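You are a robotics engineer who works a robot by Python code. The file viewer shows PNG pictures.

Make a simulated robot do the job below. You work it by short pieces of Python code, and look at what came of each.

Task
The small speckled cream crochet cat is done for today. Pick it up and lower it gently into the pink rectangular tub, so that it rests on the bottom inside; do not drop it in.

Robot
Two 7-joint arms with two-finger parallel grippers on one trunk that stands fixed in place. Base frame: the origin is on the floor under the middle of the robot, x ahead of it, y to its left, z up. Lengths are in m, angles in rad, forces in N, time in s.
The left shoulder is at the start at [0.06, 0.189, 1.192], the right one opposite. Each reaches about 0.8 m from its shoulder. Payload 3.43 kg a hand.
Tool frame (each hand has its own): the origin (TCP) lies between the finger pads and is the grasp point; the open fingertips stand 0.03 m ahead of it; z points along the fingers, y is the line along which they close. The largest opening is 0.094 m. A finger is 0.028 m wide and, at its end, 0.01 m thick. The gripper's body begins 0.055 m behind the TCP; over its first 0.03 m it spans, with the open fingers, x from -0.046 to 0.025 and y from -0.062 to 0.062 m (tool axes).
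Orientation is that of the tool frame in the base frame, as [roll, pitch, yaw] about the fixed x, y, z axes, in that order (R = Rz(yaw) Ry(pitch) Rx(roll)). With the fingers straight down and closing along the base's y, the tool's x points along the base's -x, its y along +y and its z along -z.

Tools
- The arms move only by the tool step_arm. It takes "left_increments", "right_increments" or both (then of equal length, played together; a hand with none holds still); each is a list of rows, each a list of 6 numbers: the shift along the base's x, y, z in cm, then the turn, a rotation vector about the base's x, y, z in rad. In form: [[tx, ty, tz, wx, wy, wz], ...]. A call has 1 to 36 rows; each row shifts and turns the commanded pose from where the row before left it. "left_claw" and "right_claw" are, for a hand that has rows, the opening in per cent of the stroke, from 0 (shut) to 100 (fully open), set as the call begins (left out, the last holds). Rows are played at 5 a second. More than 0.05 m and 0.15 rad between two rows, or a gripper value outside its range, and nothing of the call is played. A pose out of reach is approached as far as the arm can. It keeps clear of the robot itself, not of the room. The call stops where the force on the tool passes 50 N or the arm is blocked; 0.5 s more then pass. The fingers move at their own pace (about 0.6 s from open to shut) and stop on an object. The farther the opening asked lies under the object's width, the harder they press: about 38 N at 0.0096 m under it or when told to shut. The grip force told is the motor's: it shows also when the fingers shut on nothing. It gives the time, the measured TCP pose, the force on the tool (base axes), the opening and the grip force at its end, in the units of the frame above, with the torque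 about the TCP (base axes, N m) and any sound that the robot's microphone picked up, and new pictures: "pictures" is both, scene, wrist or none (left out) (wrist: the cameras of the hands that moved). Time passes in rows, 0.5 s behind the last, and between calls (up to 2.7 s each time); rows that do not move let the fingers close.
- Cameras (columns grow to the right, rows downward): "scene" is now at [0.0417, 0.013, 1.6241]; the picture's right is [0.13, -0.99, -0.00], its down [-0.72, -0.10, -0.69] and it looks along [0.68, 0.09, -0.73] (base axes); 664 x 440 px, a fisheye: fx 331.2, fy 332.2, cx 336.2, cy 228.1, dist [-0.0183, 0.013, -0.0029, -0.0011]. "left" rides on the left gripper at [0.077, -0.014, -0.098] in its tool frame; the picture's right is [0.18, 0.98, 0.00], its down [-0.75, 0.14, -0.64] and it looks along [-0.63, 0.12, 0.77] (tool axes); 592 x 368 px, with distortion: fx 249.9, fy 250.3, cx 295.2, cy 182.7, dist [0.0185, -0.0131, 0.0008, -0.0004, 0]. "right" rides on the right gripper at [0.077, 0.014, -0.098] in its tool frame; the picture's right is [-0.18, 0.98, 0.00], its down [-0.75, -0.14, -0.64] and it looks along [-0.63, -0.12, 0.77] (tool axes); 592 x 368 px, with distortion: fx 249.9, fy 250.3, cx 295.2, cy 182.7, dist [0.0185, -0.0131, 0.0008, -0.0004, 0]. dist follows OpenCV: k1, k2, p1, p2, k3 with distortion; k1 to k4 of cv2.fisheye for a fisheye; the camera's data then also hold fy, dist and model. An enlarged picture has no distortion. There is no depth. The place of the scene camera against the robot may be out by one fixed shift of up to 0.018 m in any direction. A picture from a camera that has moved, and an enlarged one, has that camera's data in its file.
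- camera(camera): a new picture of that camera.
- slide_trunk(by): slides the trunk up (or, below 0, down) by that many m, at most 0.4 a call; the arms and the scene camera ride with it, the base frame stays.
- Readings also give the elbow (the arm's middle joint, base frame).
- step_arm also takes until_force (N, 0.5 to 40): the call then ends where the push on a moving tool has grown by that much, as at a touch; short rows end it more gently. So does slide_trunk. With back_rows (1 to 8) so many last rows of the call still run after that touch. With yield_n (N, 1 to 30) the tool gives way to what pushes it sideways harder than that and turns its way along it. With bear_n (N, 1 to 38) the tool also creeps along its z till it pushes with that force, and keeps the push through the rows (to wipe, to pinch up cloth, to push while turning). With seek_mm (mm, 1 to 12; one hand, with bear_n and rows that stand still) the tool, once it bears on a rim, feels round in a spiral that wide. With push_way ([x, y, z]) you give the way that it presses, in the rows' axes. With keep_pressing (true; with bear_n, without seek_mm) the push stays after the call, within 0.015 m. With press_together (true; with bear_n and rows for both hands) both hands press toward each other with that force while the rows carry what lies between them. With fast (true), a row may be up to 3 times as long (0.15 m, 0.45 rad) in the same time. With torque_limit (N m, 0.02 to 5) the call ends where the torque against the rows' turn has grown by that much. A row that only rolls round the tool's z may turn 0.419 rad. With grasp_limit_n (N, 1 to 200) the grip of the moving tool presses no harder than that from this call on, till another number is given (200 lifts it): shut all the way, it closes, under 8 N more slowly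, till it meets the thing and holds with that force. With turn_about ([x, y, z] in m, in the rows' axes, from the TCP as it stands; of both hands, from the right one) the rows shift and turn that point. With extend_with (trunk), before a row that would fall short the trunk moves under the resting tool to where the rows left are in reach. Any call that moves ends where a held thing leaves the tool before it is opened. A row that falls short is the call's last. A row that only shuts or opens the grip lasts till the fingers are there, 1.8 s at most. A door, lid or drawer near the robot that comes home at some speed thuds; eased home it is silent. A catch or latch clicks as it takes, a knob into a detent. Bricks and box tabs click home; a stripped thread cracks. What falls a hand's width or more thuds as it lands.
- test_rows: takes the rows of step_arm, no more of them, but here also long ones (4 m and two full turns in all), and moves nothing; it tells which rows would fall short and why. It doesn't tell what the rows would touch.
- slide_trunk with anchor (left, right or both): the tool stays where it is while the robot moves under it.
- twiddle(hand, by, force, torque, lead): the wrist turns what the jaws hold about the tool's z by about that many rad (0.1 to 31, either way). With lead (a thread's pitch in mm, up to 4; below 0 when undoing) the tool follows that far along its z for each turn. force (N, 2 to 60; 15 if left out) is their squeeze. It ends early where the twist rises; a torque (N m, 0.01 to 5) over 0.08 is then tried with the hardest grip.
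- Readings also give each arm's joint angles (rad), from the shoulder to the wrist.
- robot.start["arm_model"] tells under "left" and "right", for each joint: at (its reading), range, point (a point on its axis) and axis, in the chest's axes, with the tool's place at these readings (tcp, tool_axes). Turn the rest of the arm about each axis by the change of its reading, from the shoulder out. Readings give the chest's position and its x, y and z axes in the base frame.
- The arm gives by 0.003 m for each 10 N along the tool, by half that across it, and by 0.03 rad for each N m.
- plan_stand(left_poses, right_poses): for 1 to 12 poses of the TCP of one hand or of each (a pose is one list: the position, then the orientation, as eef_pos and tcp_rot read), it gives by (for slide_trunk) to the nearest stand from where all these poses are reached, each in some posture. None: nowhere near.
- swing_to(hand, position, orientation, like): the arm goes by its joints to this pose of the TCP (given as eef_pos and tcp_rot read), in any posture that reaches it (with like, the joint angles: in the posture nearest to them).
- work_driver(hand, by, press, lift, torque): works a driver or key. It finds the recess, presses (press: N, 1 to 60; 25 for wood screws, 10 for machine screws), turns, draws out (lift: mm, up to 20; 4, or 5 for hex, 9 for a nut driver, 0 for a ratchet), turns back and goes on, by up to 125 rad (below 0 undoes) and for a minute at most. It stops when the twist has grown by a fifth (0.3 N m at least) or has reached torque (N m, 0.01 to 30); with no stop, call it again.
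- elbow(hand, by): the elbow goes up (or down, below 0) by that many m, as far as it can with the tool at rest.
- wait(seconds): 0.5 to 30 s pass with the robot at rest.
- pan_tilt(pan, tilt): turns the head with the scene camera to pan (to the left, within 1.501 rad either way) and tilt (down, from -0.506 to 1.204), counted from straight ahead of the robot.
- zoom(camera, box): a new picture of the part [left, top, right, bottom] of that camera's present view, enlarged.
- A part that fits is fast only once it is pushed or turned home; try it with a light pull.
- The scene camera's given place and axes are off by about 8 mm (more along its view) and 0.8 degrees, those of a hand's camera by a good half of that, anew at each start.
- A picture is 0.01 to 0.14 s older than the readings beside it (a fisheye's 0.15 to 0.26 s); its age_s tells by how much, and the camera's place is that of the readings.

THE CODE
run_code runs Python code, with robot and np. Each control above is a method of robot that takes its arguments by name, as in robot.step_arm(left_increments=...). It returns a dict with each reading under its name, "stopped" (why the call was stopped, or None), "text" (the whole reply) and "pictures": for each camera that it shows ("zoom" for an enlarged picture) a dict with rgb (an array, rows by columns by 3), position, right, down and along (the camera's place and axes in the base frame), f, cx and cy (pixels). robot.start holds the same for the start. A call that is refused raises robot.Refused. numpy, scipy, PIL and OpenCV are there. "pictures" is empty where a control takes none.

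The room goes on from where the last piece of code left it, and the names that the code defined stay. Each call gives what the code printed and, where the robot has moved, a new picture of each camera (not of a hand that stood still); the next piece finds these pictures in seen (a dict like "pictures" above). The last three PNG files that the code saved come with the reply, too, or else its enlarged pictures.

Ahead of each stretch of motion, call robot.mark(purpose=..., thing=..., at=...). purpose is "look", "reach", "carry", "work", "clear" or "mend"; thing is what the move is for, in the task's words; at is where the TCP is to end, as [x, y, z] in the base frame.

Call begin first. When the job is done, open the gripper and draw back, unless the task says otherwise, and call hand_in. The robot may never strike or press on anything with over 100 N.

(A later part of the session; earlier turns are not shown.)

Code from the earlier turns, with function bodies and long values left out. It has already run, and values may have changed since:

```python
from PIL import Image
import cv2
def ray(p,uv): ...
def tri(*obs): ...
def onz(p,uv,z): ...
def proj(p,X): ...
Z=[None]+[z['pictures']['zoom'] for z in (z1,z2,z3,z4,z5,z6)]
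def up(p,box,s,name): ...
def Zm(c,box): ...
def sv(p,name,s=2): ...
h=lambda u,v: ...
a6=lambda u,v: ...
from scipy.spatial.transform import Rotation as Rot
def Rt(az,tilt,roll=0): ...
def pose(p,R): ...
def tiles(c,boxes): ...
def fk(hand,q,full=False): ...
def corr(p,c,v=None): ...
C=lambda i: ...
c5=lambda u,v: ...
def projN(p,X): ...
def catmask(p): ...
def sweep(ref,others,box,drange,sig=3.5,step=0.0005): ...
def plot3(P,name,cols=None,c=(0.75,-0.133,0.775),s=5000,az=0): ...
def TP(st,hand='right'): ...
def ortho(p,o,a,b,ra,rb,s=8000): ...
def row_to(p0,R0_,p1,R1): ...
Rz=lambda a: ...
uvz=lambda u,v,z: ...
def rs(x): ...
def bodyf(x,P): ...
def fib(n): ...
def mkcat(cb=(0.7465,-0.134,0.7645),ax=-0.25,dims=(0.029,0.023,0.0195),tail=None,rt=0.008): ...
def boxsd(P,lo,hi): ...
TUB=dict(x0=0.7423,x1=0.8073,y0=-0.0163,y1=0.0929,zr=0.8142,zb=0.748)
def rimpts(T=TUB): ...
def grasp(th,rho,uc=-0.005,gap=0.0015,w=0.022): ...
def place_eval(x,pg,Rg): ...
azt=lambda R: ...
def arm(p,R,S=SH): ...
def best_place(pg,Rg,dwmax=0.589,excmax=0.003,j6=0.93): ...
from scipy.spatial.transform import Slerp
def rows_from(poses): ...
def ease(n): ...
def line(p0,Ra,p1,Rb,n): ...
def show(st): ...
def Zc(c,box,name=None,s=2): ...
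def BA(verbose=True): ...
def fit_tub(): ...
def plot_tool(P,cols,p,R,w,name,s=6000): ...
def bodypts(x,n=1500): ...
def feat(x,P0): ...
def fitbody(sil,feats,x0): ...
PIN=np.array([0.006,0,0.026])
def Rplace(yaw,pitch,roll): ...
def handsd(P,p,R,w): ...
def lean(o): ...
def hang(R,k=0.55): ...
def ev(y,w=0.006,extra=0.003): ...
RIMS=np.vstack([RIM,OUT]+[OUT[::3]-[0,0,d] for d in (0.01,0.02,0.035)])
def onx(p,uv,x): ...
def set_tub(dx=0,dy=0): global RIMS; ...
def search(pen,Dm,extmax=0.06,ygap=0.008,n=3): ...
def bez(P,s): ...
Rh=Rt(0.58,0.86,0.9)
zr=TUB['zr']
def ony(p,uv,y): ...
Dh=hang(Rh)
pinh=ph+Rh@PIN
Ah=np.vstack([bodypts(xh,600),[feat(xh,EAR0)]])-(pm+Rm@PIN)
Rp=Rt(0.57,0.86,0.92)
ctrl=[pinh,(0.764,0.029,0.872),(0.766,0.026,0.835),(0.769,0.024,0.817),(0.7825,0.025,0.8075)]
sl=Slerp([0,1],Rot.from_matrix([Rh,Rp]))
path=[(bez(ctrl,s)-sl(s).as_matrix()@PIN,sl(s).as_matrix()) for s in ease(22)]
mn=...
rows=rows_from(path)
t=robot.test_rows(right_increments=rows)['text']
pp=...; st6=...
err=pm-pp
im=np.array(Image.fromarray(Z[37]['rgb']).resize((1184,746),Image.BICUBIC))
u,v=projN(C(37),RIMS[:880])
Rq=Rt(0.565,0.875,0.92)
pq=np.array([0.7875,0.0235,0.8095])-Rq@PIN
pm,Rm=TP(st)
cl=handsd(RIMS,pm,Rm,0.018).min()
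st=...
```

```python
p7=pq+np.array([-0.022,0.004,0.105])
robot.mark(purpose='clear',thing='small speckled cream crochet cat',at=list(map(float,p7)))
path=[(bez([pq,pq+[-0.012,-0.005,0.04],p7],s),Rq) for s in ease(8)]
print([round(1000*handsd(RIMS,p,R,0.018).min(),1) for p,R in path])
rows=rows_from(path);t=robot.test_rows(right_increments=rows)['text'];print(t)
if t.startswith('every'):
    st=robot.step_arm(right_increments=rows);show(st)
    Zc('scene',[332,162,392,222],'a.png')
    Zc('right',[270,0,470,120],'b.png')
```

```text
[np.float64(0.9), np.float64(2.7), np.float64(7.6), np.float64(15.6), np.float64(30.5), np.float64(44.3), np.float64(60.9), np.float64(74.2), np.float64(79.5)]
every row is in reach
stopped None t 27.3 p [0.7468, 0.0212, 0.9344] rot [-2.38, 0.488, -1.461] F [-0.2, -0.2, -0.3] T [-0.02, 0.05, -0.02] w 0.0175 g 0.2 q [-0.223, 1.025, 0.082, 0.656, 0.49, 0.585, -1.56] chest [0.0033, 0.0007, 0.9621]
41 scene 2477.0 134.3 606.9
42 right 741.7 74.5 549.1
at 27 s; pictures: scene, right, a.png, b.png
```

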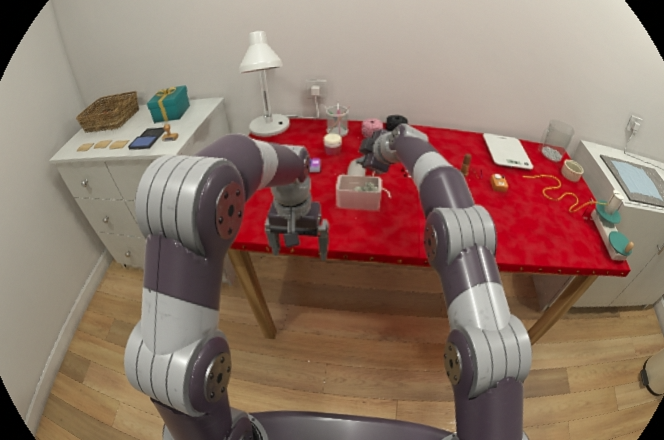

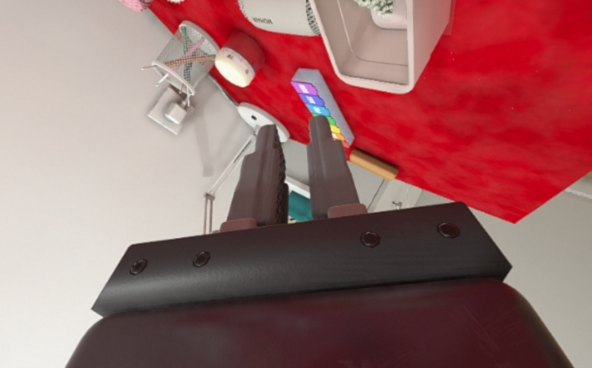

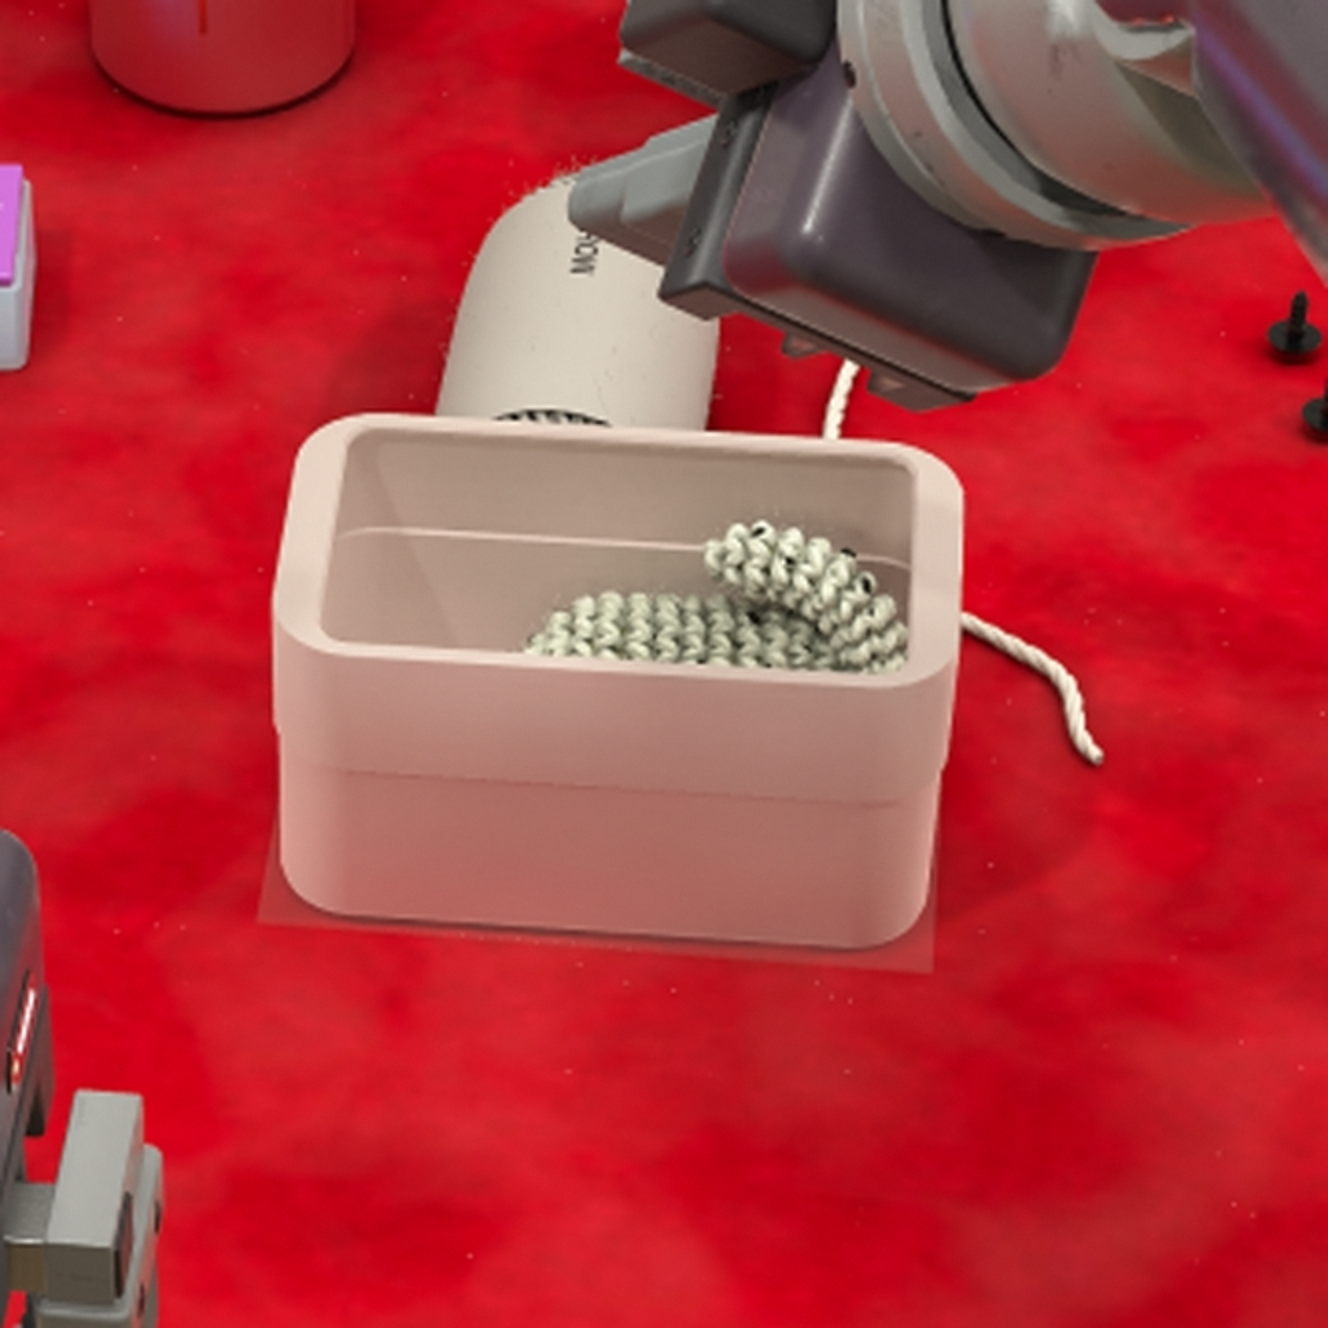

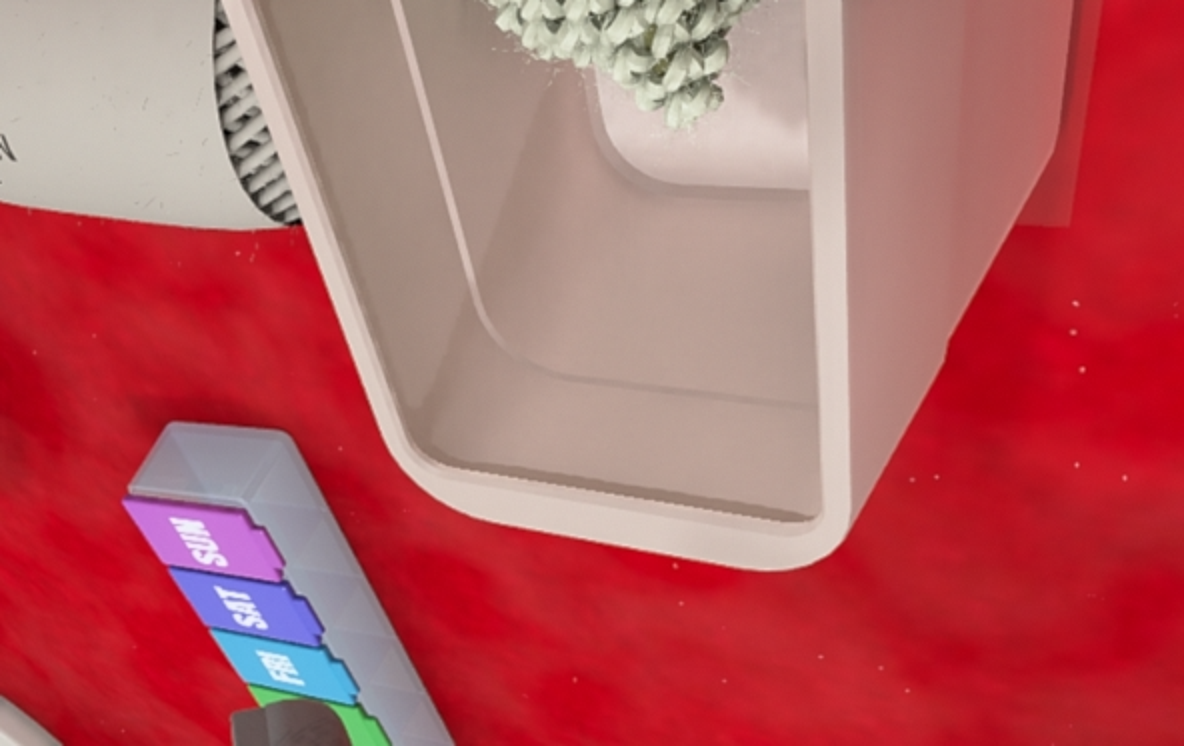

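```python
pm,Rm=TP(st);cam=C(42)
def camat(p,R):
    D=R@Rm.T;q=dict(position=p+D@(cam['position']-pm),right=D@cam['right'],down=D@cam['down'],along=D@cam['along'],f=249.9,cx=295.2,cy=182.7);return q
p8=np.array([0.70,-0.075,0.975]);R8=Rt(0.35,0.62,0.95)
print(arm(p8,R8),camat(p8,R8)['position'],[proj(camat(p8,R8),X).round() for X in([0.785,-0.01,0.78],[0.785,0.07,0.77])])
rows=rows_from(line(p7,Rq,p8,R8,7));t=robot.test_rows(right_increments=rows)['text'];print(t)
if t.startswith('every'):
    robot.mark(purpose='clear',thing='small speckled cream crochet cat',at=list(map(float,p8)))
    st=robot.step_arm(right_increments=rows,right_claw=100);show(st)
    u,v=proj(camat(p8,R8),[0.777,0.035,0.79])
    Zc('scene',[320,140,470,240],'a.png')
    Zc('right',[int(u-80),max(0,int(v-60)),int(u+80),int(v+60)],'b.png')
```

```text
(np.float64(0.563606906247451), 0.8152783510972604) [ 0.6190669  -0.16068682  1.02544681] [array([330.,  61.]), array([354., 105.])]
every row is in reach
stopped None t 29.1 p [0.6993, -0.0751, 0.9764] rot [-2.609, 0.35, -1.746] F [0.5, 0.0, 1.1] T [0.02, -0.01, -0.02] w 0.0938 g 0.1 q [-0.136, 0.791, 0.072, 0.86, 0.175, 0.808, -1.244] chest [0.0031, 0.0005, 0.9621]
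43 scene 1353.6 67.6 501.8
44 right 781.9 137.6 459.6
at 29 s; pictures: scene, right, a.png, b.png
```

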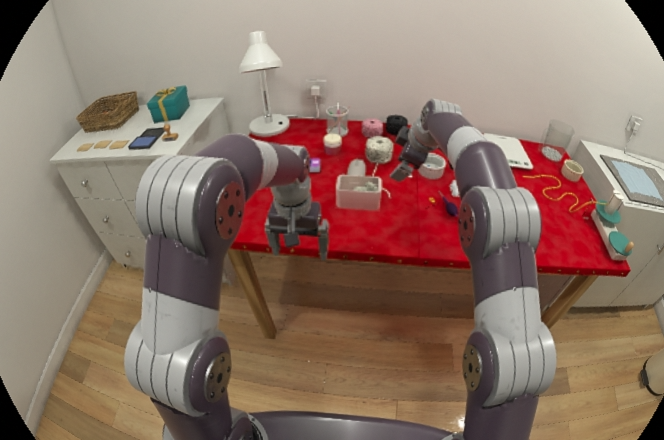

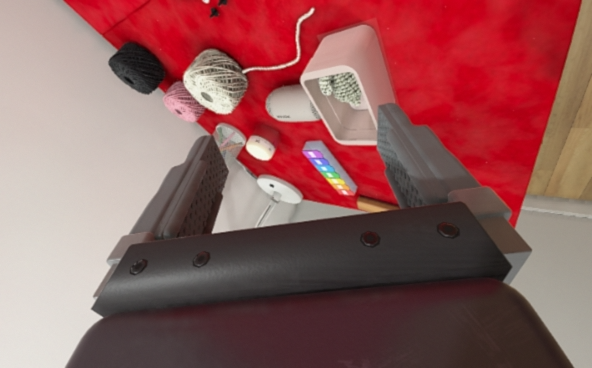

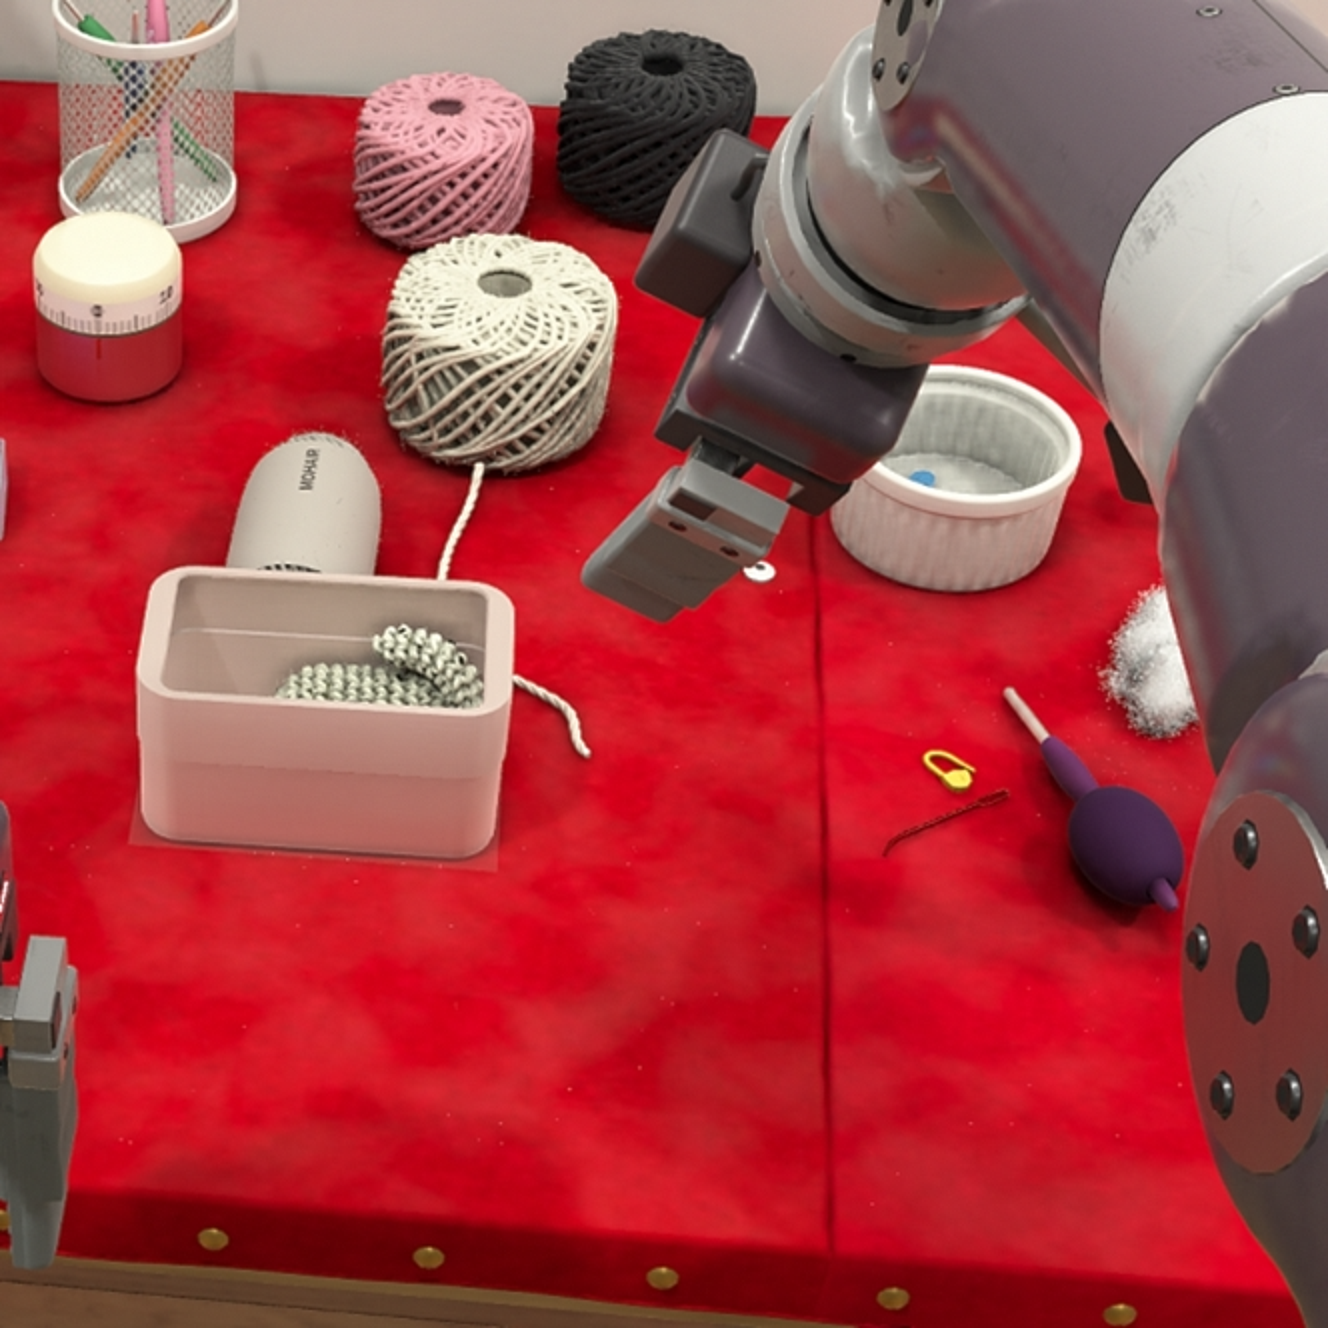

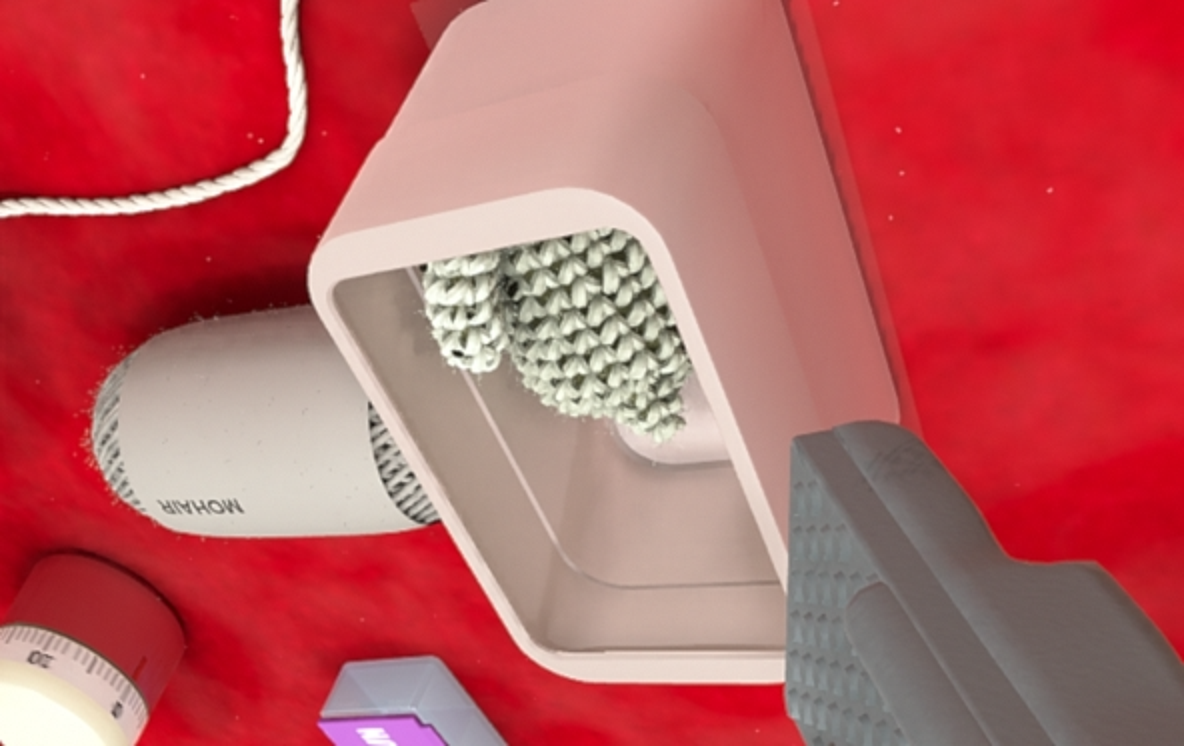

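```python
print('back speck',tri((C(41),h(756,616)),(C(44),h(513,288))))
print('tail speck',tri((C(41),h(758,531)),(C(44),h(459,353))))
print('ear',tri((C(42),h(688,118)),(C(44),h(668,436))))
print('floor',TUB['zb'],'rim',TUB['zr'],'on the table: back 0.039, tail 0.054 high')
```

```text
back speck (array([0.7903, 0.0124, 0.7906]), [0.0007, 0.0007])
tail speck (array([0.7966, 0.0133, 0.8065]), [0.0006, 0.0006])
ear (array([0.7699, 0.0544, 0.7908]), [0.0009, 0.0009])
floor 0.7555 rim 0.8181977210528328 on the table: back 0.039, tail 0.054 high
at 29 s; pictures: none, as the robot has not moved
```

Request:
hand_in()

```text
Handed in.
```

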